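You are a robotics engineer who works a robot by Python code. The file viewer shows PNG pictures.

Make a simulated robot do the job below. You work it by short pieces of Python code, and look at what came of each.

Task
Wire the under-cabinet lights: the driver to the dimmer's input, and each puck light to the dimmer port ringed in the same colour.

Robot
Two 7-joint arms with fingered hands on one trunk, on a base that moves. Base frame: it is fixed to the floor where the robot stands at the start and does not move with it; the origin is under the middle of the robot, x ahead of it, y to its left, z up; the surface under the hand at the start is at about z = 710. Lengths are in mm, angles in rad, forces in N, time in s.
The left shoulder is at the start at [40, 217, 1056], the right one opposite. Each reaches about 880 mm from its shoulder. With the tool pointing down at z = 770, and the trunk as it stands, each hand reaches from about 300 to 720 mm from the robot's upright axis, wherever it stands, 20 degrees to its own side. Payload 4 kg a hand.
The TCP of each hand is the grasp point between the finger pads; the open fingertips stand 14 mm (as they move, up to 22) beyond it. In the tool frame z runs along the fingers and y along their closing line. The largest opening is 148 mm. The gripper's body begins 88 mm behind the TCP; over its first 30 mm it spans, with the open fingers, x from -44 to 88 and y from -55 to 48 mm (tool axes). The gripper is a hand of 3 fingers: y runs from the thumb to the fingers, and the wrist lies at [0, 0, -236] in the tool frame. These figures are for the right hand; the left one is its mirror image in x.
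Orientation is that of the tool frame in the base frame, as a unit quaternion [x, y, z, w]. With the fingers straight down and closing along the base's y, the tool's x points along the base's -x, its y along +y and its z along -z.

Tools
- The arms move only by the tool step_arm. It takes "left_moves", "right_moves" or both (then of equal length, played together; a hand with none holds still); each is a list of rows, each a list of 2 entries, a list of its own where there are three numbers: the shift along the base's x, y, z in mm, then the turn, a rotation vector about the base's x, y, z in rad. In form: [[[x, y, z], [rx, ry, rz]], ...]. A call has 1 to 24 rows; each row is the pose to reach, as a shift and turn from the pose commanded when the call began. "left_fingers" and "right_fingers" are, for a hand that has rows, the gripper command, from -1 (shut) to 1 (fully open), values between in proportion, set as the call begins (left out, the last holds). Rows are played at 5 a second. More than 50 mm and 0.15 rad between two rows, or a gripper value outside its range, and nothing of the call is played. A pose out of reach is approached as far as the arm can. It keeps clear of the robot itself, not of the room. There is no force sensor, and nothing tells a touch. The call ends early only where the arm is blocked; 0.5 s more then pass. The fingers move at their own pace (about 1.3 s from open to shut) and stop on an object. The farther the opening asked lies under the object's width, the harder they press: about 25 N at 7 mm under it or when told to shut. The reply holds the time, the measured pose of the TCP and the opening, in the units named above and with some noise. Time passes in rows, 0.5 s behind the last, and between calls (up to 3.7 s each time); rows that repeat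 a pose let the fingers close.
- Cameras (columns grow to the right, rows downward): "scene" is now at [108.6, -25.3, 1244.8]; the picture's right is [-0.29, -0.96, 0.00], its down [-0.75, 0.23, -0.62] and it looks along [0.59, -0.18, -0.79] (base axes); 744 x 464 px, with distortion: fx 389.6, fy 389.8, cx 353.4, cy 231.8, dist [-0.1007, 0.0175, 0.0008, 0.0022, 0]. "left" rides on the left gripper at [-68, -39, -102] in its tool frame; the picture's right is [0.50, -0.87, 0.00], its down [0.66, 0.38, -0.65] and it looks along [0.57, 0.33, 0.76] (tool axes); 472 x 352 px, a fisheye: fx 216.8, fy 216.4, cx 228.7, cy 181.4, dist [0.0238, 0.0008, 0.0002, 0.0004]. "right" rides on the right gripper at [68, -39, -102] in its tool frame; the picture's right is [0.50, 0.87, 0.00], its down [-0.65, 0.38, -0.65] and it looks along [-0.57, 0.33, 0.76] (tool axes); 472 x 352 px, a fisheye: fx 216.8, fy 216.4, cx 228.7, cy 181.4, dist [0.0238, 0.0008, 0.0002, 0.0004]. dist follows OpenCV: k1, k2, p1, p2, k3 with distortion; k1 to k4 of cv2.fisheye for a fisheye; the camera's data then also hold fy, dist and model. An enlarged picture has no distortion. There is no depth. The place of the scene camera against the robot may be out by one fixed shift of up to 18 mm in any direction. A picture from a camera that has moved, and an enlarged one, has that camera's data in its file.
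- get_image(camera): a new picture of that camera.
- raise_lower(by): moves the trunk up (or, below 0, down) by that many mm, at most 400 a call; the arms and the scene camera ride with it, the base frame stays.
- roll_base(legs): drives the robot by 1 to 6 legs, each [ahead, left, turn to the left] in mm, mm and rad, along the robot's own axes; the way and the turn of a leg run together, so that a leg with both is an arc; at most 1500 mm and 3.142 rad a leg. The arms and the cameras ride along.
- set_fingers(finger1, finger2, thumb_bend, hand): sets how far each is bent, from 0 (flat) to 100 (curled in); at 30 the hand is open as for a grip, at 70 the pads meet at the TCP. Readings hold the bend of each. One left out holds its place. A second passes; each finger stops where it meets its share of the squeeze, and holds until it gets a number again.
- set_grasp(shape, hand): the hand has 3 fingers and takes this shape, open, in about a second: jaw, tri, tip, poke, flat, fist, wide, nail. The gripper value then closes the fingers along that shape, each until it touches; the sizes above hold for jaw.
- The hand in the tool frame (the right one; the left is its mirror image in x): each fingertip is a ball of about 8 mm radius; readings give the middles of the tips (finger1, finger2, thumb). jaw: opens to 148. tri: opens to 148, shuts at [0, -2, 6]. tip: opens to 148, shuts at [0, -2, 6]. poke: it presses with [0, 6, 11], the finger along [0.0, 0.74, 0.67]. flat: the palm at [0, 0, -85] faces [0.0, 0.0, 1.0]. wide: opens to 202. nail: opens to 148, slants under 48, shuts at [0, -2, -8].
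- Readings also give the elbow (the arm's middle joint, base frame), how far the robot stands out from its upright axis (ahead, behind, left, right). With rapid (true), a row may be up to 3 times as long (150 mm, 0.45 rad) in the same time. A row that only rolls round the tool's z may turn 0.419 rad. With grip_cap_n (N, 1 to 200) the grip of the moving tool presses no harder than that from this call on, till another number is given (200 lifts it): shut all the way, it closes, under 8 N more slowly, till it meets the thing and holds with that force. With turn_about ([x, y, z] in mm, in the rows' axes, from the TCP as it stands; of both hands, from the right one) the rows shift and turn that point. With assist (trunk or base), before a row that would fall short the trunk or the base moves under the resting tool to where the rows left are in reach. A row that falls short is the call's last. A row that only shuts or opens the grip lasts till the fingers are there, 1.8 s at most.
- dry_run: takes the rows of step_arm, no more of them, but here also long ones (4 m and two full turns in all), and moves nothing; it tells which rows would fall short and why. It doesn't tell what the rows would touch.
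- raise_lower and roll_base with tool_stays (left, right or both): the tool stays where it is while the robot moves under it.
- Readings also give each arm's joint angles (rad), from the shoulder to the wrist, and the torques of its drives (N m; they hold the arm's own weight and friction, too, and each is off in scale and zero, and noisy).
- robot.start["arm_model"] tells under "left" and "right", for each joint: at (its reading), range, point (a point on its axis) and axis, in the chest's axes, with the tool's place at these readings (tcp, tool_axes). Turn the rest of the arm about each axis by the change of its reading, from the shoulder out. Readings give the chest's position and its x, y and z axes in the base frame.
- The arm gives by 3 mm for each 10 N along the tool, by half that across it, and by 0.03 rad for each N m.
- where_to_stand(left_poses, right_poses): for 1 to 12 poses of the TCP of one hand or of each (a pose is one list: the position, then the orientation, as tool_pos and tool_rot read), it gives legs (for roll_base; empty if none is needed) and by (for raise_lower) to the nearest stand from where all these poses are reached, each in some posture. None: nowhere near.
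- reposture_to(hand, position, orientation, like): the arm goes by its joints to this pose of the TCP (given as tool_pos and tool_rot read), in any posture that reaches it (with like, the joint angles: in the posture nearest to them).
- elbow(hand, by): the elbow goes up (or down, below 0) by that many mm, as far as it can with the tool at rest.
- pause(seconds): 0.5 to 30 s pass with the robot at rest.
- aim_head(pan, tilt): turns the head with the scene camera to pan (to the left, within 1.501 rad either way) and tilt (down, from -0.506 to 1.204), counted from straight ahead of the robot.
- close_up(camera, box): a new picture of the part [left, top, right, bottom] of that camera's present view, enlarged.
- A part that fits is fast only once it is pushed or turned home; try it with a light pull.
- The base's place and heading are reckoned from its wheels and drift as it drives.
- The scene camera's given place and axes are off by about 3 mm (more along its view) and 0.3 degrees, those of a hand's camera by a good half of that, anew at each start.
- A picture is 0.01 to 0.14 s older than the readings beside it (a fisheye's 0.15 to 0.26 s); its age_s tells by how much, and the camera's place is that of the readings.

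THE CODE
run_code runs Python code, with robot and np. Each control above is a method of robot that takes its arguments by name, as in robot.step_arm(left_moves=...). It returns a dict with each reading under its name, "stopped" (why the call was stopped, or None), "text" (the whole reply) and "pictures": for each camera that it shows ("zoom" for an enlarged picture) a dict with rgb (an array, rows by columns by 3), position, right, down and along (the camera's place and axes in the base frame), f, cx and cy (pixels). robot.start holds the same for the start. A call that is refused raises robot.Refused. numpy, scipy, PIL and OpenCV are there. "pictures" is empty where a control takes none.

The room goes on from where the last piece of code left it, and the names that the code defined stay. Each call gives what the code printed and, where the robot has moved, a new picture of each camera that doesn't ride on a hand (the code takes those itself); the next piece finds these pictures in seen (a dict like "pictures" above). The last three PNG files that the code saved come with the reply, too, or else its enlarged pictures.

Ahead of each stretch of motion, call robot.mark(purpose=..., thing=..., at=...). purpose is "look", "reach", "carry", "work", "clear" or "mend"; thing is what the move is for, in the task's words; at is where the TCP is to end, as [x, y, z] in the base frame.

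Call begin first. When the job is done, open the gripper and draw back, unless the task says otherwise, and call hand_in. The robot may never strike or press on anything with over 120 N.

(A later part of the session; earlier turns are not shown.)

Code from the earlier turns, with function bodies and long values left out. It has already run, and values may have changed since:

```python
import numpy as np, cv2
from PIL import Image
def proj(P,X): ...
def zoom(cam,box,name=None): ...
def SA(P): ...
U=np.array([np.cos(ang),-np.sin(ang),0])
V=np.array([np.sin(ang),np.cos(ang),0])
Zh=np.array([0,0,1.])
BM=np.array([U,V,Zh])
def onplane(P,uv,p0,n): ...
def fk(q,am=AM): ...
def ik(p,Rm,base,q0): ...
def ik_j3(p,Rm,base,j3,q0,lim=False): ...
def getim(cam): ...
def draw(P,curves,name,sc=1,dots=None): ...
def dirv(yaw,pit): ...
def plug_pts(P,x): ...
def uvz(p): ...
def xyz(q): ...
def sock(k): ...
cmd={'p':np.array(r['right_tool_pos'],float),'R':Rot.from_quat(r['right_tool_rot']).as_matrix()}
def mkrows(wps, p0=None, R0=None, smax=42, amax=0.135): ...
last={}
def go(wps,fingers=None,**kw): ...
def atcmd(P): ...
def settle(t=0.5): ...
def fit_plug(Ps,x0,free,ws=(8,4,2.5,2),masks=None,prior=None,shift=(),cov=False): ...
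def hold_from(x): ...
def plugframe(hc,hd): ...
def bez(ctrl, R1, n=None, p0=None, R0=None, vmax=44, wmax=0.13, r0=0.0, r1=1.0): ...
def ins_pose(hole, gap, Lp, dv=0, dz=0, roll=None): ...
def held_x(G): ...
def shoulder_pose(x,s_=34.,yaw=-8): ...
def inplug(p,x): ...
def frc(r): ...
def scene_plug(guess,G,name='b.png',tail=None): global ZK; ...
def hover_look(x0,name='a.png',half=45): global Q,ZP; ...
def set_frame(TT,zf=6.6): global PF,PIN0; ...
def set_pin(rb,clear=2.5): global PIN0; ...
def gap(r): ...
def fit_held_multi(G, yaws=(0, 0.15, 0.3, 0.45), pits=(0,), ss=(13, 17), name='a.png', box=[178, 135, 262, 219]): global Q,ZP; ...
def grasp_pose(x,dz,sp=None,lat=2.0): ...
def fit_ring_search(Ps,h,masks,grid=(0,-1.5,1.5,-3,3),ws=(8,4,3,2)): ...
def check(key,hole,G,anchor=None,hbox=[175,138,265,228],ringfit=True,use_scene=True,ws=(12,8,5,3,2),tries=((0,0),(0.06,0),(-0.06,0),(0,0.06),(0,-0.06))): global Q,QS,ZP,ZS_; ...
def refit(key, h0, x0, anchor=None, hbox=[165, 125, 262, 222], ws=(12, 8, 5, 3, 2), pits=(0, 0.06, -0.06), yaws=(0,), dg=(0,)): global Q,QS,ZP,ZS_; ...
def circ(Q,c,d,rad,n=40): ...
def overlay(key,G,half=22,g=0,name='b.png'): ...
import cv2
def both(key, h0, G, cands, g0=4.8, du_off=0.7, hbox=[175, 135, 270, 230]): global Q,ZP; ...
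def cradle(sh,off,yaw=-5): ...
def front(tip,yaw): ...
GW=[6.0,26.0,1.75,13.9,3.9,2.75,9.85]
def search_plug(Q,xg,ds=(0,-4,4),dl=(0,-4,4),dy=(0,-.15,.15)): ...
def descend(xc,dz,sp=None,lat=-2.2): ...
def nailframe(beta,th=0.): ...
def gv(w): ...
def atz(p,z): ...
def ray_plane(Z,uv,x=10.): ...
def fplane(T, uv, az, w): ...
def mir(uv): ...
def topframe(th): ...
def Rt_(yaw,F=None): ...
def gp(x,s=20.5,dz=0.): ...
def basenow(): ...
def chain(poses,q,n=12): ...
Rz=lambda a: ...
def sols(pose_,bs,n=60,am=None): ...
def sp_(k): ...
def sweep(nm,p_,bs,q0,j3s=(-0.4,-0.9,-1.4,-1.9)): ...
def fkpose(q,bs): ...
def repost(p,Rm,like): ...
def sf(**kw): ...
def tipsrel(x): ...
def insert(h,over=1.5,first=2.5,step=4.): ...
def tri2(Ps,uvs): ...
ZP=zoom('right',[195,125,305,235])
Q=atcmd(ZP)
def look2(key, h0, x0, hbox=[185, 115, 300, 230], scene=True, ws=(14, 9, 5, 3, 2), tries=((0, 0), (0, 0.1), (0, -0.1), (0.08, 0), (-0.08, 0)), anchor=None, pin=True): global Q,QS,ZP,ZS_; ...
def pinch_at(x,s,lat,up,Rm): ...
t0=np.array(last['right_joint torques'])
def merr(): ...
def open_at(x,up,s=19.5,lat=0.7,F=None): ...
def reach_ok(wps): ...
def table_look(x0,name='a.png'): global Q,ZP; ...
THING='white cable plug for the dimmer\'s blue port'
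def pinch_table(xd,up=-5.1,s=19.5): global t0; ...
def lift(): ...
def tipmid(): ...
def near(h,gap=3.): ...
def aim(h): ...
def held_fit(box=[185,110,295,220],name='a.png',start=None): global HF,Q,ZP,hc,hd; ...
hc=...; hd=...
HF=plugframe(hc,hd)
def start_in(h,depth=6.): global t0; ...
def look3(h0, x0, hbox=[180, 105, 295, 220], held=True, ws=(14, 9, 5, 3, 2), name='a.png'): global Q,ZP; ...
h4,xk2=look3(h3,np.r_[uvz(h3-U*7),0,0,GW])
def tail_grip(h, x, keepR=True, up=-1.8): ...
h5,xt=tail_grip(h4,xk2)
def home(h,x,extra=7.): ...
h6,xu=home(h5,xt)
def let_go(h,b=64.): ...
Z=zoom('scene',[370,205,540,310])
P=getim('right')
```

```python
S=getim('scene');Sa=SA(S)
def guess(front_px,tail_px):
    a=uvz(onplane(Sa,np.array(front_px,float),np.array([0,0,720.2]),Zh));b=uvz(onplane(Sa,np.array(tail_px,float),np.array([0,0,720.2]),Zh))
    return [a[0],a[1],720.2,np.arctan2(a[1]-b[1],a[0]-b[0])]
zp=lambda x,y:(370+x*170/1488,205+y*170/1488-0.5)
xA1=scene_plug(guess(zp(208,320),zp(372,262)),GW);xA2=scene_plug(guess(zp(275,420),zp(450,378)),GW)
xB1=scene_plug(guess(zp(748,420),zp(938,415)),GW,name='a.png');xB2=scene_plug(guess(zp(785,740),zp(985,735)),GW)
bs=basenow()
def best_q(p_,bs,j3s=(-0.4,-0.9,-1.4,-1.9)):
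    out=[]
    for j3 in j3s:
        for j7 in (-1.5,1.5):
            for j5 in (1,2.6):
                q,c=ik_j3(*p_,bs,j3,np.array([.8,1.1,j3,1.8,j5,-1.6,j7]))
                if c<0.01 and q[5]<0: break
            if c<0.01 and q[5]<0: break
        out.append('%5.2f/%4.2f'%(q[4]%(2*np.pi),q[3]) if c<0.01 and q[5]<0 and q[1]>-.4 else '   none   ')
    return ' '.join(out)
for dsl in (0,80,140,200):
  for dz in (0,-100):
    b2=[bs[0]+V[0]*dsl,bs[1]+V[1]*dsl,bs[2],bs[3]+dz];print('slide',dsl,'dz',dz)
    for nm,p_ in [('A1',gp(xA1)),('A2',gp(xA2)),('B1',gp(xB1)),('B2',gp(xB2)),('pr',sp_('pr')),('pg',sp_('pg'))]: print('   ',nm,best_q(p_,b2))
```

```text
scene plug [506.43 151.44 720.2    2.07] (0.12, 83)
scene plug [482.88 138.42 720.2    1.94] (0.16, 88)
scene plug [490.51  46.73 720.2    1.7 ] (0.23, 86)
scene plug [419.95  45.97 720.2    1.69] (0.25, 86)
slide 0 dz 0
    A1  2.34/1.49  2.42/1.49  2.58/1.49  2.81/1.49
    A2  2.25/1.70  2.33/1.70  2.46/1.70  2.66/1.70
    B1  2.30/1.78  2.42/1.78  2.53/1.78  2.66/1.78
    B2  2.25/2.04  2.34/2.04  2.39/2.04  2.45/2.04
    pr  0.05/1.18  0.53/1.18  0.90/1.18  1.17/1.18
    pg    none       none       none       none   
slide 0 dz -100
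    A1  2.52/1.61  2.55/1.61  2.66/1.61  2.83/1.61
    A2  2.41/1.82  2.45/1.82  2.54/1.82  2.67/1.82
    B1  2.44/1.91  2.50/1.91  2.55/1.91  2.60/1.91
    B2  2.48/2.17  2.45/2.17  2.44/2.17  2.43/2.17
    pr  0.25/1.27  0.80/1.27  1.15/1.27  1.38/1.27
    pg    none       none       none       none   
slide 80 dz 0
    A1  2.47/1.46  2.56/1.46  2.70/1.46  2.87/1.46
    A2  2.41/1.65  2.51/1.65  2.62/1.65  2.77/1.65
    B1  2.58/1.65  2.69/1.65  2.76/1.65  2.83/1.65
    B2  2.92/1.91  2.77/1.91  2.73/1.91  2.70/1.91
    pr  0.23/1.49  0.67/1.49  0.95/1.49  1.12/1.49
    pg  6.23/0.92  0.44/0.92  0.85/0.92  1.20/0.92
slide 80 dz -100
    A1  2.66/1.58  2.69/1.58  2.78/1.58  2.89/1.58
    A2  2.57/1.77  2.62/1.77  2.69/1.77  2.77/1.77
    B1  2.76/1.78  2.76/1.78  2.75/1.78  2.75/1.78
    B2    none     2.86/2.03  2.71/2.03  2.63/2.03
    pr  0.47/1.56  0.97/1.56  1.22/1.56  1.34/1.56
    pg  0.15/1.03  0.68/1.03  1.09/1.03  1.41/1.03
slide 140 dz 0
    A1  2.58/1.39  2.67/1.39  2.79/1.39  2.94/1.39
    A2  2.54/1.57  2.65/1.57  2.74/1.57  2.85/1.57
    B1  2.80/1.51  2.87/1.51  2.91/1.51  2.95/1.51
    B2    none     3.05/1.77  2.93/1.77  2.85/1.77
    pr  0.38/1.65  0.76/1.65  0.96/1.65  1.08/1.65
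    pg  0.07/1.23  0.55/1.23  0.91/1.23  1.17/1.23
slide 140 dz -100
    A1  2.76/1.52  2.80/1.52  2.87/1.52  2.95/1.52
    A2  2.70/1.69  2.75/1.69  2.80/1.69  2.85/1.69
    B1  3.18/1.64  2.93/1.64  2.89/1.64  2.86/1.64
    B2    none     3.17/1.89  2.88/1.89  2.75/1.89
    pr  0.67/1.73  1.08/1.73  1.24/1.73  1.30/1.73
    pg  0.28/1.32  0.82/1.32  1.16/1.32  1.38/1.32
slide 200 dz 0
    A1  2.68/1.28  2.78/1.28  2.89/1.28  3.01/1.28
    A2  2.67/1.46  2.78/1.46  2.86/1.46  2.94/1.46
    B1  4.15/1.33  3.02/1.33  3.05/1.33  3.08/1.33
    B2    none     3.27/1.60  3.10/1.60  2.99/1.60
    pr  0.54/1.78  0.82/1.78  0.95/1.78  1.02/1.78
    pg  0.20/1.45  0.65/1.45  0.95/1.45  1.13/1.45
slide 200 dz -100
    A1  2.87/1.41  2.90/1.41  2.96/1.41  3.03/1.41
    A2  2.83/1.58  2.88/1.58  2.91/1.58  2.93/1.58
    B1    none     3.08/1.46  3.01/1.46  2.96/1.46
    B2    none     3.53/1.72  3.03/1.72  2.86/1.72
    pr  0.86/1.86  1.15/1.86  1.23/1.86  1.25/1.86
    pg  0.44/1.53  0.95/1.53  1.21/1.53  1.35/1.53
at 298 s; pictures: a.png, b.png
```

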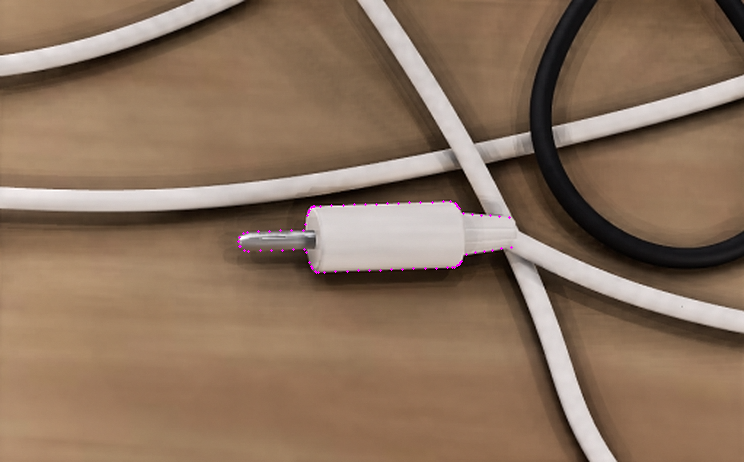

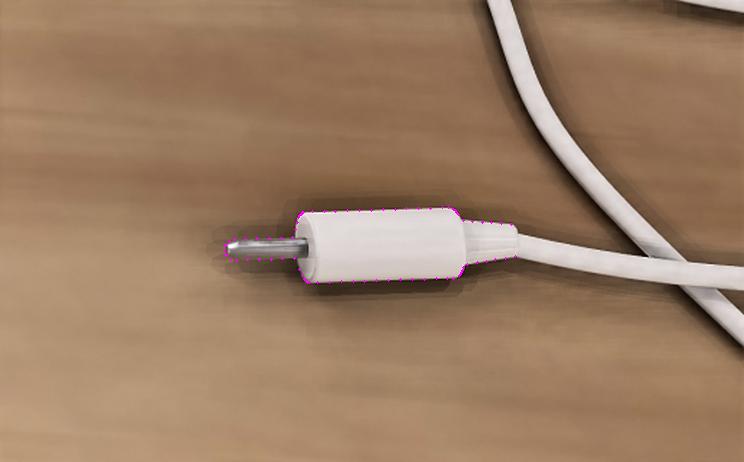

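```python
def tbl(px,z): return onplane(Sa,np.array(zp(*px),float),np.array([0,0,z]),Zh)
cabA1=[tbl(p,z) for p,z in (((372,262),720.2),((410,263),719.5),((450,260),718.5),((520,245),717),((600,218),716.2),((700,176),716.2))]
cabA2=[tbl(p,z) for p,z in (((450,378),720.2),((485,380),719.5),((520,382),718.5),((600,382),717),((700,373),716.2),((800,360),716.2))]
def relp(p,x): d=dirv(x[3],0);return (p-xyz(x[:3]))@np.array([d,np.cross(Zh,d),Zh]).T
for nm,x,o,cb in (('target A1',xA1,xA2,cabA2),('target A2',xA2,xA1,cabA1)):
    print(nm,'neighbour barrel',relp(xyz(o[:3]),x),relp(xyz(o[:3])-dirv(o[3],0)*26,x))
    print('   its lead',[relp(p,x).round(1).tolist() for p in cb])
print('A1 own',[relp(p,xA1).round(1).tolist() for p in cabA1]);print('A2 own',[relp(p,xA2).round(1).tolist() for p in cabA2])
for th in (49,40,32):
    F=topframe(th);e=np.array([-np.cos(np.pi/6),.5,0]);tp=e*15.8+Zh*5.6
    print(th,'DIP',(e*33.5-Zh*11.5-tp)@F,'PIP',(e*49.5-Zh*43-tp)@F,'w',np.array([.5,np.cos(np.pi/6),0])@F)
```

```text
target A1 neighbour barrel [-0.14 26.91  0.  ] [-25.93  30.19   0.  ]
   its lead [[-35.1, 30.4, 0.0], [-41.4, 33.1, -0.7], [-47.8, 35.7, -1.7], [-62.8, 41.1, -3.2], [-82.2, 46.8, -4.0], [-101.9, 52.1, -4.0]]
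target A2 neighbour barrel [  3.54 -26.68   0.  ] [-22.25 -29.96   0.  ]
   its lead [[-31.4, -31.4, 0.0], [-38.7, -29.5, -0.7], [-47.0, -28.6, -1.7], [-62.6, -29.2, -3.2], [-81.2, -31.5, -4.0], [-105.3, -35.7, -4.0]]
A1 own [[-35.2, -0.3, 0.0], [-42.3, 2.5, -0.7], [-50.4, 4.5, -1.7], [-65.9, 5.9, -3.2], [-84.6, 6.0, -4.0], [-109.1, 4.8, -4.0]]
A2 own [[-35.1, -1.0, 0.0], [-41.7, 0.9, -0.7], [-48.4, 2.7, -1.7], [-64.0, 6.2, -3.2], [-83.9, 9.3, -4.0], [-104.1, 12.1, -4.0]]
49 DIP [-18.71  15.33   4.54] PIP [-47.73  29.19  19.17] w [-0.57 -0.5  -0.65]
40 DIP [-17.77  15.33   7.41] PIP [-44.15  29.19  26.4 ] w [-0.66 -0.5  -0.56]
32 DIP [-16.57  15.33   9.81] PIP [-40.04  29.19  32.29] w [-0.73 -0.5  -0.46]
at 298 s; pictures: none, as the robot has not moved
```

```python
THING='short white cable plug for the dimmer\'s red port'
xg=xA1.copy();xg[:3]+=[-1.0,-0.5,-1.2]
PINO=np.array([0,7.8,5.7])
ph,Rg=open_at(xg,14,s=32)
robot.mark(purpose='reach',thing=THING,at=[float(v) for v in open_at(xg,-5.5,s=32)[0]])
p0=cmd['p'].copy()
wps=bez([p0+Zh*50-U*10,p0+Zh*70-U*70,ph+Zh*100,ph+Zh*40,ph],Rg,r0=0.12,r1=0.85,wmax=0.145)
print(len(wps),[uvz(w[0]).round().tolist() for w in wps])
print(robot.dry_run(right_moves=mkrows(wps,amax=.149))['text'])
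```

```text
22 [[671.0, 82.0, 771.0], [668.0, 82.0, 780.0], [662.0, 83.0, 790.0], [655.0, 83.0, 799.0], [646.0, 85.0, 806.0], [636.0, 86.0, 812.0], [625.0, 88.0, 817.0], [614.0, 91.0, 820.0], [603.0, 94.0, 822.0], [592.0, 97.0, 823.0], [580.0, 100.0, 823.0], [569.0, 104.0, 822.0], [559.0, 108.0, 819.0], [548.0, 111.0, 814.0], [539.0, 115.0, 807.0], [532.0, 118.0, 799.0], [526.0, 120.0, 789.0], [523.0, 122.0, 778.0], [521.0, 123.0, 766.0], [520.0, 123.0, 754.0], [520.0, 123.0, 746.0], [520.0, 123.0, 743.0]]
right hand would fall short: row 19, 20, 21, 22 (row 19: joint 6, 7 at its end (1 is at the shoulder); short by 13.0 mm and 0.035 rad; another posture of the arm reaches the last pose; with assist the robot looks for a place from which the rows are in reach)
right fingertips at the last pose, as now bent (base frame): [[544.0, -77.0, 732.0], [510.0, -81.0, 731.0], [521.0, -25.0, 794.0]]
at 298 s; pictures: scene
```

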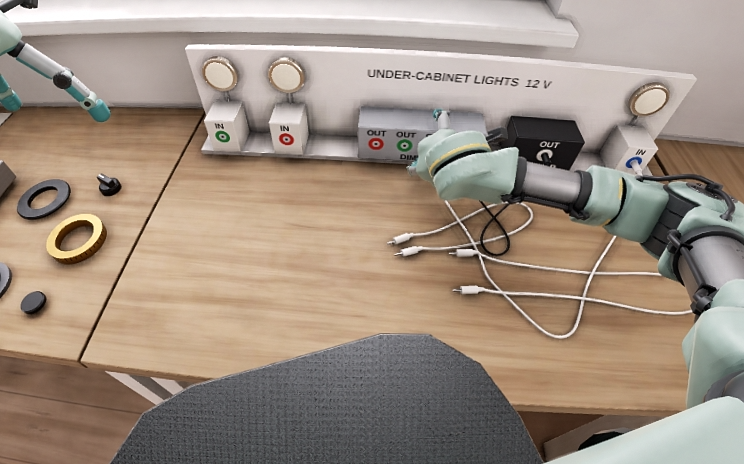

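```python
def trace(wps,q=None,every=2):
    q=np.array(last['right_joint angles']) if q is None else q;bs=basenow();b3=np.array([bs[0],bs[1],bs[3]])
    for i,w in enumerate(wps):
        q,e=ik(w[0],w[1],bs,q)
        if i%every==0 or i==len(wps)-1: print(i+1,q,round(e,1),'elbow',uvz(fk(q)[2][3]+b3).round(),'wrist',uvz(fk(q)[2][5]+b3).round())
trace(wps)
for k in (10,14,16,18): print(k,robot.dry_run(right_moves=mkrows(wps[:k],amax=.149))['text'].split('\n')[0])
```

```text
1 [ 0.93  0.87 -1.18  1.98  0.79 -1.75 -1.18] 0.0 elbow [ 409. -186.  914.] wrist [484.  83. 914.]
3 [ 0.95  0.88 -1.17  2.03  0.85 -1.82 -1.15] 0.0 elbow [ 411. -188.  921.] wrist [475.  84. 933.]
5 [ 0.96  1.02 -1.17  2.13  0.83 -1.55 -1.41] 0.0 elbow [ 395. -228.  945.] wrist [464.  43. 950.]
7 [ 0.98  1.15 -1.18  2.16  0.86 -1.18 -1.77] 0.0 elbow [ 374. -265.  971.] wrist [464.  -1. 962.]
9 [ 1.02  1.25 -1.22  2.13  1.04 -0.86 -2.24] 0.0 elbow [ 357. -288.  993.] wrist [474. -35. 969.]
11 [ 1.07  1.29 -1.27  2.06  1.46 -0.69 -2.88] 0.0 elbow [ 351. -296. 1004.] wrist [494. -58. 972.]
13 [ 2.03  1.15 -2.52  2.08  1.3  -0.19 -2.95] 27.1 elbow [ 382. -267. 1110.] wrist [486. -51. 966.]
15 [ 1.97  1.11 -2.52  2.11  1.09 -0.12 -2.95] 60.5 elbow [ 393. -255. 1104.] wrist [474. -39. 947.]
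17 [ 1.9   0.93 -2.52  1.63 -0.43  0.91 -2.11] 0.0 elbow [ 430. -200. 1110.] wrist [590. -44. 943.]
19 [ 1.81  0.87 -2.48  1.52 -0.47  1.04 -2.26] 0.0 elbow [ 444. -177. 1095.] wrist [607. -31. 921.]
21 [ 1.75  0.86 -2.47  1.49 -0.45  1.02 -2.29] 0.0 elbow [ 447. -173. 1081.] wrist [606. -30. 900.]
22 [ 1.74  0.86 -2.46  1.49 -0.45  1.02 -2.29] 0.0 elbow [ 448. -172. 1079.] wrist [606. -30. 897.]
10 every row is in reach
14 every row is in reach
16 every row is in reach
18 every row is in reach
at 298 s; pictures: scene
```

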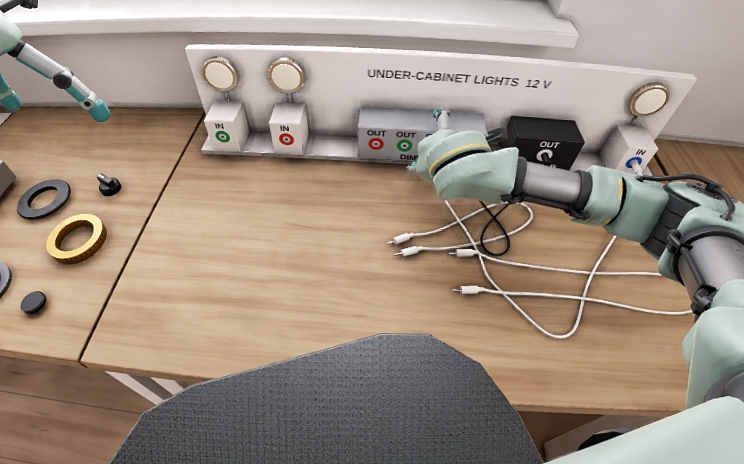

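```python
def solB(p_,bs,j3):
    for j7 in (-2.3,0.8):
        for j5 in (-0.5,-2.6):
            q,c=ik_j3(*p_,bs,j3,np.array([.8,1.0,j3,1.7,j5,1.4,j7]))
            if c<0.01 and q[5]>0 and q[1]>-.4 and -1.15<q[0]<2.9 and 0<q[3]<2.5: return q
def fmt(q): return '       none      ' if q is None else '%5.2f %4.2f %5.2f |'%(q[4]-2*np.pi*(q[4]>1),q[5],q[6])
bs=basenow()
for dsl in (0,100,200,280):
  for dz in (0,120):
    b2=[bs[0]+V[0]*dsl,bs[1]+V[1]*dsl,bs[2],bs[3]+dz];print('slide',dsl,'dz',dz)
    for nm,p_ in [('A1',gp(xA1,32)),('B2',gp(xB2,32)),('green',sp_('green')),('red',sp_('red')),('pr',sp_('pr')),('pg',sp_('pg'))]: print('   %-5s'%nm,' '.join(fmt(solB(p_,b2,j3)) for j3 in (-0.9,-1.4,-1.9,-2.4)))
```

```text
slide 0 dz 0
   A1    -1.65 1.60 -1.88 | -1.29 1.34 -1.91 | -0.94 1.15 -2.03 | -0.49 1.02 -2.28 |
   B2    -1.14 0.77 -1.59 | -1.07 0.72 -1.62 | -1.00 0.69 -1.66 | -0.90 0.64 -1.73 |
   green -3.53 1.90  0.56 | -3.28 1.75  0.97 | -3.08 1.56  1.35 | -2.90 1.31  1.78 |
   red   -3.63 1.96  0.51 | -3.32 1.82  0.95 | -3.05 1.60  1.36 | -2.80 1.30  1.82 |
   pr    -3.76 1.83  0.56 | -3.32 1.76  0.94 | -2.86 1.53  1.33 | -2.39 1.18  1.69 |
   pg           none              none              none              none      
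slide 0 dz 120
   A1    -1.69 1.55 -2.14 | -1.26 1.30 -2.16 | -0.81 1.12 -2.30 | -0.29 1.05 -2.57 |
   B2    -1.18 0.76 -1.80 | -0.89 0.62 -1.95 | -0.57 0.53 -2.17 | -0.08 0.49 -2.56 |
   green -3.56 1.55  0.77 | -3.39 1.50  1.14 | -3.23 1.40  1.51 | -3.07 1.24  1.93 |
   red   -3.64 1.59  0.74 | -3.42 1.55  1.11 | -3.19 1.44  1.50 | -2.97 1.24  1.93 |
   pr    -3.74 1.43  0.84 | -3.37 1.43  1.12 | -2.96 1.31  1.42 | -2.53 1.10  1.72 |
   pg           none              none              none              none      
slide 100 dz 0
   A1    -1.55 1.70 -2.13 | -1.26 1.50 -2.17 | -0.99 1.35 -2.26 | -0.65 1.24 -2.43 |
   B2    -0.70 0.91 -2.21 | -0.80 0.94 -2.13 | -0.88 0.98 -2.08 | -1.00 1.04 -2.02 |
   green -3.30 1.69  0.70 | -3.18 1.55  1.02 | -3.09 1.42  1.31 | -3.02 1.25  1.67 |
   red   -3.43 1.82  0.62 | -3.24 1.68  0.99 | -3.09 1.51  1.33 | -2.96 1.29  1.74 |
   pr    -3.73 1.97  0.49 | -3.35 1.85  0.93 | -2.99 1.60  1.36 | -2.64 1.25  1.82 |
   pg    -3.75 1.75  0.61 | -3.30 1.69  0.95 | -2.81 1.48  1.30 | -2.31 1.16  1.61 |
slide 100 dz 120
   A1    -1.61 1.66 -2.38 | -1.22 1.44 -2.41 | -0.83 1.30 -2.53 | -0.41 1.24 -2.73 |
   B2    -0.84 0.93 -2.29 | -0.65 0.87 -2.40 | -0.48 0.83 -2.52 | -0.25 0.81 -2.69 |
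   green -3.41 1.38  0.88 | -3.33 1.32  1.21 | -3.27 1.26  1.53 | -3.22 1.17  1.91 |
   red   -3.50 1.48  0.81 | -3.37 1.43  1.17 | -3.26 1.35  1.51 | -3.15 1.22  1.93 |
   pr    -3.71 1.58  0.73 | -3.42 1.56  1.10 | -3.12 1.43  1.48 | -2.80 1.20  1.90 |
   pg    -3.73 1.32  0.92 | -3.32 1.32  1.14 | -2.88 1.23  1.38 | -2.42 1.05  1.61 |
slide 200 dz 0
   A1    -1.54 1.88 -2.46 | -1.29 1.72 -2.48 | -1.06 1.61 -2.55 | -0.79 1.52 -2.66 |
   B2    -0.50 1.21 -2.68 | -0.71 1.25 -2.54 | -0.86 1.30 -2.45 | -1.13 1.44 -2.33 |
   green -3.08 1.36  0.85 | -3.04 1.26  1.07 | -3.03 1.18  1.26 | -3.03 1.08  1.52 |
   red   -3.20 1.55  0.77 | -3.12 1.43  1.04 | -3.07 1.32  1.29 | -3.04 1.18  1.61 |
   pr    -3.59 1.94  0.53 | -3.31 1.79  0.96 | -3.07 1.59  1.35 | -2.85 1.30  1.80 |
   pg    -3.75 1.94  0.50 | -3.35 1.83  0.93 | -2.95 1.59  1.36 | -2.57 1.23  1.80 |
slide 200 dz 120
   A1    -1.64 1.86 -2.71 | -1.25 1.69 -2.74 | -0.88 1.58 -2.82 | -0.50 1.53 -2.97 |
   B2    -0.75 1.25 -2.67 | -0.60 1.21 -2.75 | -0.47 1.20 -2.83 | -0.30 1.19 -2.93 |
   green -3.24 1.12  1.02 | -3.25 1.07  1.31 | -3.27 1.03  1.58 | -3.31 0.99  1.91 |
   red   -3.33 1.27  0.94 | -3.30 1.22  1.25 | -3.28 1.16  1.55 | -3.27 1.10  1.91 |
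   pr    -3.61 1.57  0.75 | -3.41 1.53  1.12 | -3.21 1.42  1.50 | -3.02 1.24  1.94 |
   pg    -3.73 1.55  0.75 | -3.42 1.54  1.10 | -3.08 1.41  1.47 | -2.72 1.17  1.87 |
slide 280 dz 0
   A1    -1.67 2.12 -2.80 | -1.39 1.97 -2.80 | -1.15 1.87 -2.85 | -0.88 1.79 -2.93 |
   B2    -0.56 1.53 -2.93 | -0.73 1.56 -2.84 | -0.86 1.59 -2.77 | -1.10 1.69 -2.67 |
   green -2.90 1.05  0.94 | -2.91 0.99  1.07 | -2.92 0.95  1.19 | -2.95 0.89  1.36 |
   red   -3.02 1.27  0.88 | -3.00 1.18  1.07 | -3.00 1.11  1.25 | -3.02 1.02  1.48 |
   pr    -3.42 1.81  0.63 | -3.24 1.67  1.00 | -3.09 1.50  1.33 | -2.97 1.29  1.73 |
   pg    -3.67 1.97  0.50 | -3.34 1.84  0.94 | -3.03 1.61  1.36 | -2.75 1.28  1.82 |
slide 280 dz 120
   A1    -1.90 2.19  3.09 | -1.43 2.07  3.10 | -1.00 2.00  3.06 | -0.59 1.98  2.97 |
   B2    -0.89 1.63 -2.94 | -0.68 1.59 -3.02 | -0.49 1.58 -3.11 | -0.27 1.59  3.06 |
   green -3.13 0.86  1.13 | -3.19 0.82  1.40 | -3.26 0.80  1.64 | -3.36 0.79  1.94 |
   red   -3.21 1.04  1.05 | -3.23 0.99  1.33 | -3.27 0.96  1.59 | -3.33 0.93  1.91 |
   pr    -3.49 1.48  0.82 | -3.37 1.42  1.17 | -3.26 1.34  1.52 | -3.16 1.22  1.92 |
   pg    -3.67 1.59  0.73 | -3.42 1.56  1.10 | -3.17 1.44  1.49 | -2.92 1.23  1.93 |
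at 298 s; pictures: none, as the robot has not moved
```

```python
def pathcheck(qa,qb,n=11,show=True):
    bs=basenow();tp=np.array(last['right_fingertips']);pa=fkpose(qa,bs)[0];pb_=fkpose(qb,bs)[0];dev=0
    for t in np.linspace(0,1,n):
        q=qa+(qb-qa)*t;p,Rm=fkpose(q,bs);w=np.clip((p-pa)@(pb_-pa)/((pb_-pa)@(pb_-pa)),0,1);dev=max(dev,np.linalg.norm(p-pa-w*(pb_-pa)))
        if show: print('  ',round(t,1),'tcp',uvz(p).round(),'dir',(Rm[:,2]@BM.T).round(2),'tips',[uvz(p+Rm@k).round().tolist() for k in tp],'elbow',uvz(fk(q)[2][3]+[bs[0],bs[1],bs[3]]).round())
    print('dev',round(dev))
ph,Rg=open_at(xg,22,s=32)
pu=cmd['p']+Zh*45-U*25
qa,e=ik(pu,cmd['R'],bs,np.array(last['right_joint angles']))
for j3 in (-1.4,-2.1):
    qb=solB((ph,Rg),bs,j3);print(qa,qb);pathcheck(qa,qb)
```

```text
[ 0.97  0.9  -1.15  2.12  0.95 -1.94 -1.1 ] [ 1.13  1.01 -1.4   1.5  -1.29  1.36 -1.87]
   0.0 tcp [647.  82. 813.] dir [ 0.8   0.   -0.61] tips [[646.0, 65.0, 801.0], [646.0, 99.0, 802.0], [696.0, 83.0, 868.0]] elbow [ 412. -191.  929.]
   0.1 tcp [675. 114. 828.] dir [ 0.84  0.16 -0.51] tips [[677.0, 100.0, 814.0], [673.0, 132.0, 820.0], [718.0, 110.0, 887.0]] elbow [ 413. -194.  933.]
   0.2 tcp [696. 147. 853.] dir [ 0.86  0.33 -0.38] tips [[701.0, 135.0, 838.0], [692.0, 166.0, 846.0], [732.0, 142.0, 916.0]] elbow [ 413. -196.  937.]
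   0.3 tcp [704. 179. 880.] dir [ 0.83  0.5  -0.24] tips [[714.0, 169.0, 865.0], [698.0, 198.0, 873.0], [732.0, 176.0, 947.0]] elbow [ 413. -199.  942.]
   0.4 tcp [697. 209. 901.] dir [ 0.74  0.67 -0.13] tips [[710.0, 201.0, 887.0], [688.0, 225.0, 894.0], [716.0, 209.0, 971.0]] elbow [ 413. -202.  946.]
   0.5 tcp [676. 232. 908.] dir [ 0.58  0.81 -0.07] tips [[692.0, 227.0, 897.0], [665.0, 246.0, 899.0], [686.0, 238.0, 980.0]] elbow [ 413. -205.  950.]
   0.6 tcp [645. 245. 898.] dir [ 0.39  0.92 -0.09] tips [[663.0, 243.0, 888.0], [632.0, 255.0, 886.0], [645.0, 258.0, 970.0]] elbow [ 413. -208.  954.]
   0.7 tcp [609. 243. 870.] dir [ 0.18  0.96 -0.19] tips [[628.0, 244.0, 862.0], [595.0, 248.0, 856.0], [600.0, 264.0, 939.0]] elbow [ 412. -210.  958.]
   0.8 tcp [575. 221. 829.] dir [-0.03  0.94 -0.35] tips [[593.0, 226.0, 822.0], [561.0, 222.0, 815.0], [558.0, 251.0, 894.0]] elbow [ 412. -213.  962.]
   0.9 tcp [545. 180. 786.] dir [-0.21  0.83 -0.52] tips [[562.0, 186.0, 777.0], [531.0, 175.0, 773.0], [523.0, 218.0, 845.0]] elbow [ 411. -216.  966.]
   1.0 tcp [520. 123. 751.] dir [-0.36  0.66 -0.66] tips [[535.0, 130.0, 739.0], [506.0, 113.0, 740.0], [495.0, 169.0, 802.0]] elbow [ 410. -219.  970.]
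dev 183
[ 0.97  0.9  -1.15  2.12  0.95 -1.94 -1.1 ] [ 1.57  0.97 -2.1   1.5  -0.8   1.11 -2.07]
   0.0 tcp [647.  82. 813.] dir [ 0.8   0.   -0.61] tips [[646.0, 65.0, 801.0], [646.0, 99.0, 802.0], [696.0, 83.0, 868.0]] elbow [ 412. -191.  929.]
   0.1 tcp [667. 117. 816.] dir [ 0.82  0.15 -0.55] tips [[669.0, 102.0, 803.0], [664.0, 135.0, 806.0], [712.0, 118.0, 874.0]] elbow [ 418. -190.  940.]
   0.2 tcp [682. 153. 825.] dir [ 0.82  0.31 -0.47] tips [[687.0, 138.0, 811.0], [677.0, 170.0, 816.0], [722.0, 157.0, 886.0]] elbow [ 422. -190.  951.]
   0.3 tcp [689. 186. 836.] dir [ 0.79  0.47 -0.39] tips [[697.0, 174.0, 822.0], [682.0, 203.0, 827.0], [722.0, 195.0, 900.0]] elbow [ 426. -190.  963.]
   0.4 tcp [684. 215. 844.] dir [ 0.71  0.63 -0.32] tips [[696.0, 205.0, 831.0], [675.0, 230.0, 834.0], [709.0, 230.0, 911.0]] elbow [ 429. -190.  974.]
   0.5 tcp [668. 237. 845.] dir [ 0.58  0.76 -0.29] tips [[684.0, 229.0, 834.0], [657.0, 249.0, 834.0], [684.0, 258.0, 913.0]] elbow [ 431. -191.  986.]
   0.6 tcp [643. 247. 836.] dir [ 0.41  0.86 -0.31] tips [[661.0, 243.0, 827.0], [630.0, 256.0, 824.0], [649.0, 275.0, 904.0]] elbow [ 433. -192.  998.]
   0.7 tcp [612. 242. 818.] dir [ 0.21  0.91 -0.37] tips [[631.0, 241.0, 809.0], [598.0, 246.0, 805.0], [608.0, 275.0, 883.0]] elbow [ 434. -194. 1009.]
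   0.8 tcp [579. 219. 794.] dir [ 0.01  0.89 -0.46] tips [[598.0, 222.0, 785.0], [565.0, 219.0, 780.0], [566.0, 257.0, 855.0]] elbow [ 434. -196. 1021.]
   0.9 tcp [548. 179. 769.] dir [-0.19  0.8  -0.57] tips [[565.0, 184.0, 759.0], [533.0, 173.0, 756.0], [527.0, 221.0, 825.0]] elbow [ 434. -198. 1032.]
   1.0 tcp [520. 123. 751.] dir [-0.36  0.66 -0.66] tips [[535.0, 130.0, 739.0], [506.0, 113.0, 740.0], [495.0, 169.0, 802.0]] elbow [ 433. -201. 1043.]
dev 162
at 298 s; pictures: none, as the robot has not moved
```

```python
p0=cmd['p'].copy();R0_=cmd['R'].copy()
r=go([(p0+Zh*8-U*2,R0_),(p0+Zh*28-U*12,R0_),(p0+Zh*45-U*34,R0_),(p0+Zh*50-U*48,R0_)])
qa=np.array(r['right_joint angles']);qb=solB((ph,Rg),basenow(),-2.1);pathcheck(qa,qb,6)
r=repost(ph,Rg,qb)
r=sf(finger1=66,finger2=66)
xd=table_look(xg)
P=getim('right');Image.fromarray(cv2.resize(P['rgb'],None,fx=2,fy=2,interpolation=cv2.INTER_CUBIC)).save('r.png')
```

```text
t 298.9 stopped None | tcp uvz [623.84  82.13 815.1 ] meas-cmd [-0.49 -0.12 -2.73] rot err mrad [ 3.28  0.03 -1.89]
  bend [64.0, 64.0, 38.0] w 68.4 tips [[16.8, 9.8, 6.3], [-16.7, 9.6, 5.7], [-0.2, -73.0, 5.4]]
  q [0.955, 0.906, -1.131, 2.231, 1.009, -2.073, -0.993] tq [19.97, 3.14, 5.54, 2.13, -0.46, -0.46, 0.17] elbow [ 407.63 -195.74  925.6 ] chest z 1056.6
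   0.0 tcp [619.  81. 823.] dir [ 0.8   0.01 -0.6 ] tips [[618.0, 64.0, 811.0], [618.0, 98.0, 812.0], [667.0, 81.0, 878.0]] elbow [ 409. -195.  927.]
   0.2 tcp [656. 153. 827.] dir [ 0.81  0.3  -0.49] tips [[661.0, 139.0, 813.0], [652.0, 170.0, 818.0], [699.0, 155.0, 887.0]] elbow [ 419. -193.  949.]
   0.4 tcp [666. 217. 844.] dir [ 0.71  0.62 -0.34] tips [[678.0, 207.0, 831.0], [657.0, 233.0, 835.0], [695.0, 230.0, 910.0]] elbow [ 427. -192.  972.]
   0.6 tcp [633. 251. 838.] dir [ 0.41  0.86 -0.3 ] tips [[650.0, 246.0, 828.0], [620.0, 260.0, 827.0], [642.0, 277.0, 906.0]] elbow [ 432. -193.  996.]
   0.8 tcp [575. 223. 795.] dir [ 0.01  0.89 -0.45] tips [[593.0, 226.0, 787.0], [560.0, 223.0, 782.0], [563.0, 261.0, 857.0]] elbow [ 434. -196. 1020.]
   1.0 tcp [520. 123. 751.] dir [-0.36  0.66 -0.66] tips [[535.0, 130.0, 739.0], [506.0, 113.0, 740.0], [495.0, 169.0, 802.0]] elbow [ 433. -201. 1043.]
dev 168
t 304.0 stopped None | tcp uvz [519.84 123.97 750.5 ] meas-cmd [ 0.07  0.74 -0.13] rot err mrad [-2.89 -3.5   1.12]
  bend [64.0, 64.0, 38.0] w 68.4 tips [[16.8, 9.8, 6.3], [-16.7, 9.6, 5.7], [-0.2, -73.0, 5.4]]
  q [1.566, 0.986, -2.061, 1.536, -0.848, 1.107, -2.025] tq [23.42, 0.3, 6.0, -0.57, 0.3, 0.42, 0.17] elbow [ 430.79 -209.19 1037.8 ] chest z 1056.0
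t 304.9 stopped None | tcp uvz [519.95 123.69 750.9 ] meas-cmd [0.18 0.46 0.27] rot err mrad [-2.89 -3.5   1.12]
  bend [66.0, 66.0, 38.0] w 66.9 tips [[14.4, 7.5, 6.5], [-14.5, 8.6, 6.3], [-0.2, -73.0, 5.4]]
  q [1.566, 0.988, -2.061, 1.536, -0.848, 1.107, -2.025] tq [22.23, 0.59, 5.8, -0.62, 0.43, 0.29, 0.19] elbow [ 430.79 -209.19 1037.8 ] chest z 1056.0
plug [508.85 149.32 717.21   2.06] change [ 3.42 -1.63 -1.79 -0.01] 0.18 42
  f1 [-28.05 -11.68  23.49]
  f2 [-29.13  17.21  22.79]
  th [23.82  3.29 84.97]
at 305 s; pictures: scene, a.png, r.png
```

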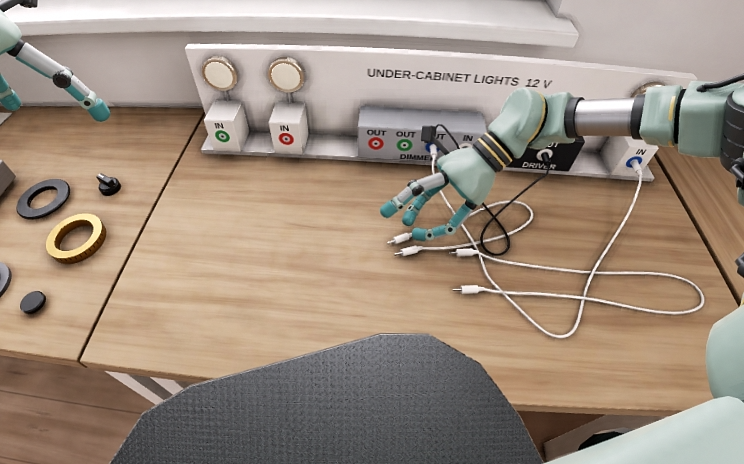

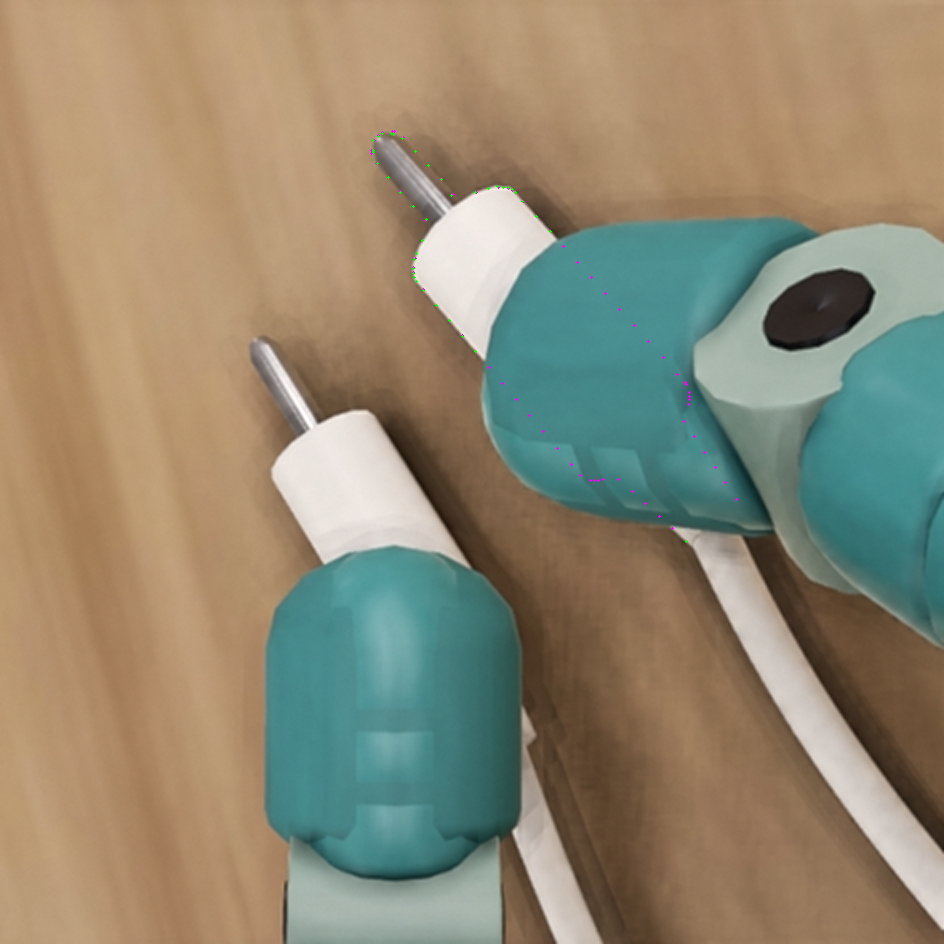

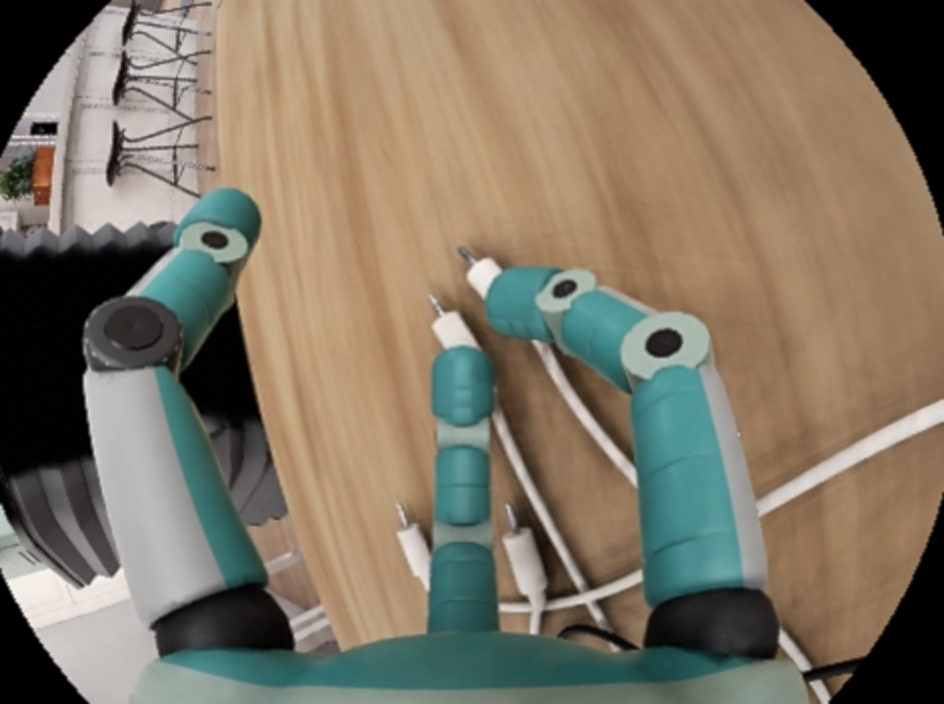

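```python
def at_height(x,z):
    d=xyz(x[:3])-Q['position'];x=x.copy();x[:3]=uvz(Q['position']+d*(z-Q['position'][2])/d[2]);return x
xd=at_height(xd,718.4);print(xd[:4])
p1,R1=open_at(xd,6,s=32,lat=0.3)
r=go([(atz(p1,cmd['p'][2]-5),R1),(p1,R1,7)]);r=settle()
xd2=table_look(xd)
```

```text
[509.71 148.97 718.4    2.06]
t 306.0 stopped None | tcp uvz [524.7  120.43 735.4 ] meas-cmd [ 0.51 -0.92  1.37] rot err mrad [-1.11 -3.01 -0.7 ]
  bend [66.0, 66.0, 38.0] w 66.9 tips [[14.4, 7.5, 6.5], [-14.5, 8.6, 6.3], [-0.2, -73.0, 5.4]]
  q [1.522, 0.974, -2.049, 1.492, -0.836, 1.105, -2.058] tq [21.69, 0.49, 6.07, -0.52, 0.37, 0.34, 0.02] elbow [ 430.6  -207.11 1028.6 ] chest z 1056.0
t 306.5 stopped None | tcp uvz [524.61 120.39 735.1 ] meas-cmd [ 0.42 -0.96  1.07] rot err mrad [-4.66  0.27 -0.81]
  bend [66.0, 66.0, 38.0] w 66.9 tips [[14.4, 7.5, 6.5], [-14.5, 8.6, 6.3], [-0.2, -73.0, 5.4]]
  q [1.522, 0.974, -2.049, 1.494, -0.836, 1.103, -2.058] tq [22.92, 0.59, 6.21, -0.23, 0.48, 0.39, 0.19] elbow [ 430.6  -207.11 1028.6 ] chest z 1056.0
plug [509.68 148.71 717.79   2.07] change [-0.02 -0.26 -0.61  0.  ] 0.22 67
  f1 [-31.04 -14.13   6.31]
  f2 [-31.8   14.78   5.61]
  th [21.    0.28 67.79]
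at 306 s; pictures: scene, a.png
```

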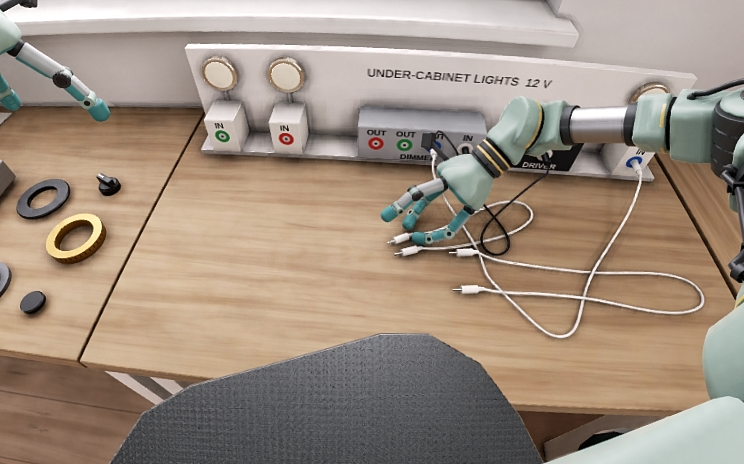

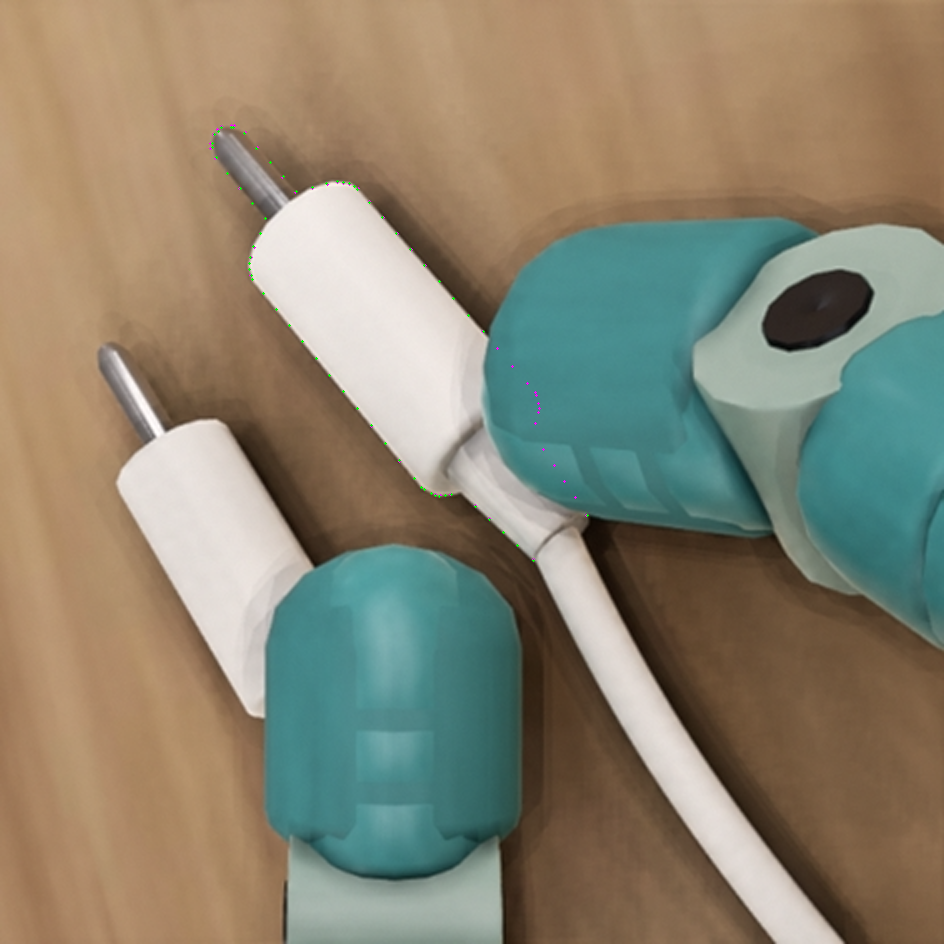

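```python
def pinch_tail(xd,up=-5.1,s=32.5,lat=0.5):
    global t0
    t0=np.array(last['right_joint torques'])
    p2,R2=open_at(xd,up,s,lat)
    r=go([(p2,R2,4.0)]);print('F',frc(r))
    r=sf(finger1=72,finger2=72);print('F',frc(r))
    x=xd.copy();x[:3]=uvz(xyz(xd[:3])-merr()+dirv(xd[3],0)*3)
    return tail_fit(x)
def tail_fit(x0=None,box=[172,98,287,213],name='a.png',free=[0,1,2,3,4]):
    global ZP,Q,hc,hd,HF
    ZP=zoom('right',box);Q=atcmd(ZP);m=tipmid();res_=[]
    c2=cmd['p']+cmd['R']@np.array(last['right_fingertips'][1]);u2=proj(Q,c2);r2=Q['f']*10/np.linalg.norm(c2-Q['position'])
    mask=lambda p:np.linalg.norm(p-u2)>r2
    starts=[] if x0 is None else [x0]
    for s,up,dp in ((32,0,0),(32,2.5,0),(32,-2.5,0),(29,0,0),(35,0,0),(32,0,-.12),(32,0,.12),(32,0,-.25),(32,0,.25)):
        F=topframe(49-np.degrees(dp));d=cmd['R']@F[:,0]
        f=cmd['p']+cmd['R']@(m+F@np.array([s,-1.1,-up]));starts.append(np.r_[uvz(f),np.arctan2(d@V,d@U),np.arcsin(d[2]),GW])
    for xx in starts:
        try: x,e,n=fit_plug([Q],xx,free,ws=(20,14,9,5,3,2),masks=[mask],prior=lambda y:np.r_[[0.5*(inplug(m,y)[1]-1.1)]*6])
        except Exception: continue
        res_.append((n/(e+0.3),x,e,n,fit_plug.edges))
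    res_.sort(key=lambda a:-a[0])
    for a in res_[:3]: c_,d_=hold_from(a[1]);print('  cand',round(a[0]),'mid',inplug(m,a[1]),'dir',d_@topframe(49),'tip',c_+d_*13.9,a[2:4])
    x=res_[0][1];draw(ZP,[plug_pts(Q,x)],name,2,dots=res_[0][4]);hc,hd=hold_from(x);HF=plugframe(hc,hd);return x
xg2=pinch_tail(xd2)
```

```text
t 307.7 stopped None | tcp uvz [525.07 120.04 726.9 ] meas-cmd [ 0.74 -0.57  4.58] rot err mrad [-1.11 -3.02 -4.45]
  bend [67.0, 67.0, 38.0] w 64.4 tips [[11.3, 5.8, 7.0], [-13.1, 5.6, 6.7], [-0.2, -73.0, 5.4]]
  q [1.496, 0.969, -2.042, 1.475, -0.831, 1.101, -2.077] tq [17.22, 0.02, 3.41, -0.26, -0.38, -0.28, 0.19] elbow [ 431.1  -204.33 1027.3 ] chest z 1056.2
F [-0.6   2.84 -9.38]
t 308.8 stopped None | tcp uvz [525.02 120.45 726.5 ] meas-cmd [ 0.69 -0.16  4.18] rot err mrad [ 0.54 -2.24 -4.49]
  bend [69.0, 68.0, 38.0] w 63.2 tips [[8.4, 4.7, 6.6], [-9.0, 5.6, 6.4], [-0.2, -73.0, 5.4]]
  q [1.496, 0.969, -2.04, 1.473, -0.831, 1.101, -2.079] tq [17.21, 0.33, 3.96, -0.28, -0.17, -0.1, 0.1] elbow [ 431.1  -204.33 1027.3 ] chest z 1056.1
F [-0.74  2.32 -7.55]
  cand 129 mid [-32.11   1.64  -0.33] dir [ 1.    0.06 -0.01] tip [ -1.5  -24.84  41.42] (0.15, 58)
  cand 129 mid [-31.98   1.5   -0.12] dir [1.   0.05 0.  ] tip [ -1.21 -25.08  41.03] (0.15, 58)
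  cand 129 mid [-31.98   1.5   -0.13] dir [1.   0.05 0.  ] tip [ -1.21 -25.08  41.03] (0.15, 58)
at 309 s; pictures: scene, a.png
```

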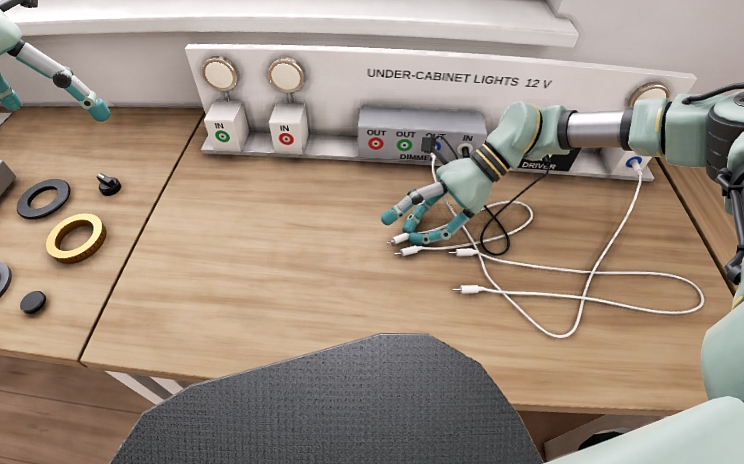

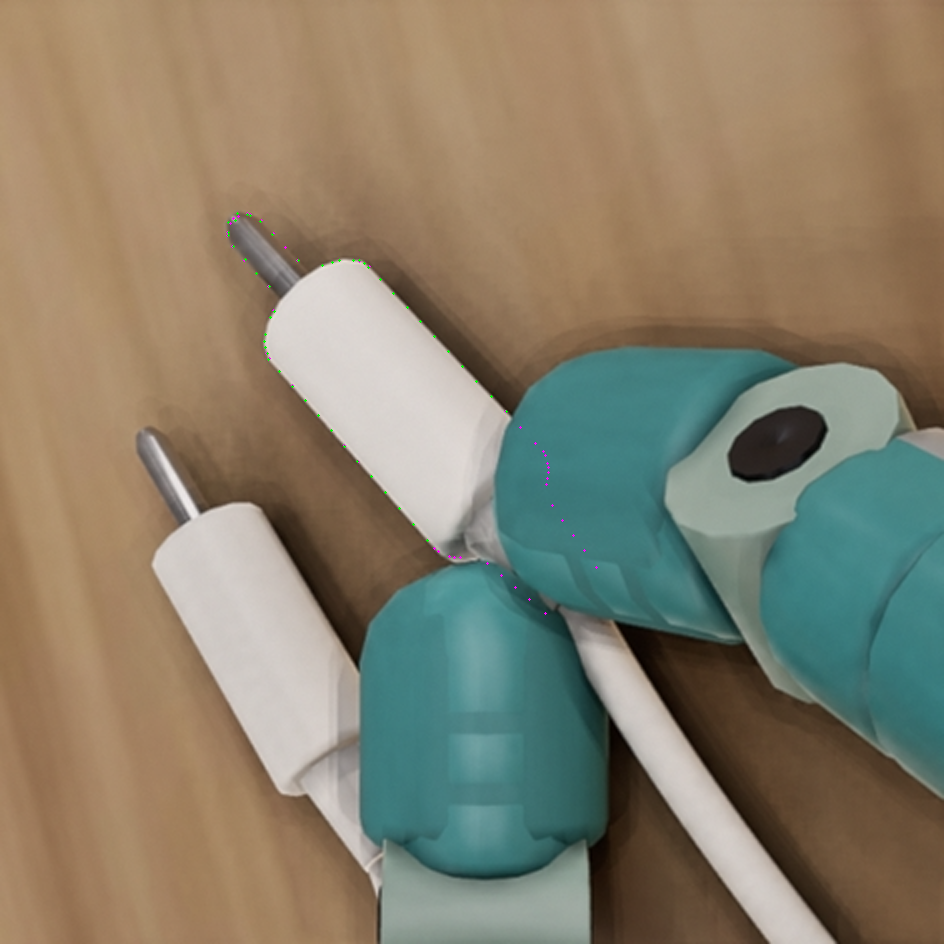

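```python
hole=sock('red')+np.array([-1.5,-1.5,-1.3])@BM
robot.mark(purpose='carry',thing=THING,at=[float(v) for v in ins_pose(hole,3,GW[3])[0]])
def lift2(h=38):
    p0=cmd['p'].copy()
    r=go([(p0+Zh*5,cmd['R']),(p0+Zh*13,cmd['R']),(p0+Zh*(13+h)/2,cmd['R']),(p0+Zh*h,cmd['R'])]);r=settle()
    return tail_fit(held_x(GW))
xi=lift2()
```

```text
t 310.2 stopped None | tcp uvz [524.98 121.62 759.7 ] meas-cmd [ 0.65  1.   -0.62] rot err mrad [-0.76 -3.77 -2.63]
  bend [68.0, 66.0, 38.0] w 66.4 tips [[7.2, 7.9, 8.0], [-9.5, 8.9, 8.9], [-0.2, -73.0, 5.4]]
  q [1.573, 1.0, -2.04, 1.534, -0.869, 1.133, -2.007] tq [23.66, 0.37, 6.43, -0.33, 0.34, 0.53, 0.18] elbow [ 428.61 -213.18 1043.4 ] chest z 1055.5
t 310.7 stopped None | tcp uvz [524.98 121.62 759.9 ] meas-cmd [ 0.65  1.   -0.42] rot err mrad [-0.76 -3.77 -2.63]
  bend [68.0, 66.0, 38.0] w 66.4 tips [[7.2, 7.9, 8.0], [-9.5, 8.9, 8.9], [-0.2, -73.0, 5.4]]
  q [1.573, 1.0, -2.04, 1.532, -0.869, 1.133, -2.007] tq [21.48, -0.02, 5.66, -0.64, 0.49, 0.33, 0.17] elbow [ 428.61 -213.18 1043.4 ] chest z 1055.5
  cand 116 mid [-33.3    2.02   2.42] dir [ 0.99  0.03 -0.16] tip [ -0.33 -14.31  49.94] (0.2, 58)
  cand 116 mid [-33.3    2.02   2.42] dir [ 0.99  0.03 -0.16] tip [ -0.33 -14.31  49.94] (0.2, 58)
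  cand 116 mid [-33.3    2.02   2.42] dir [ 0.99  0.03 -0.16] tip [ -0.33 -14.31  49.94] (0.2, 58)
at 311 s; pictures: scene, a.png
```

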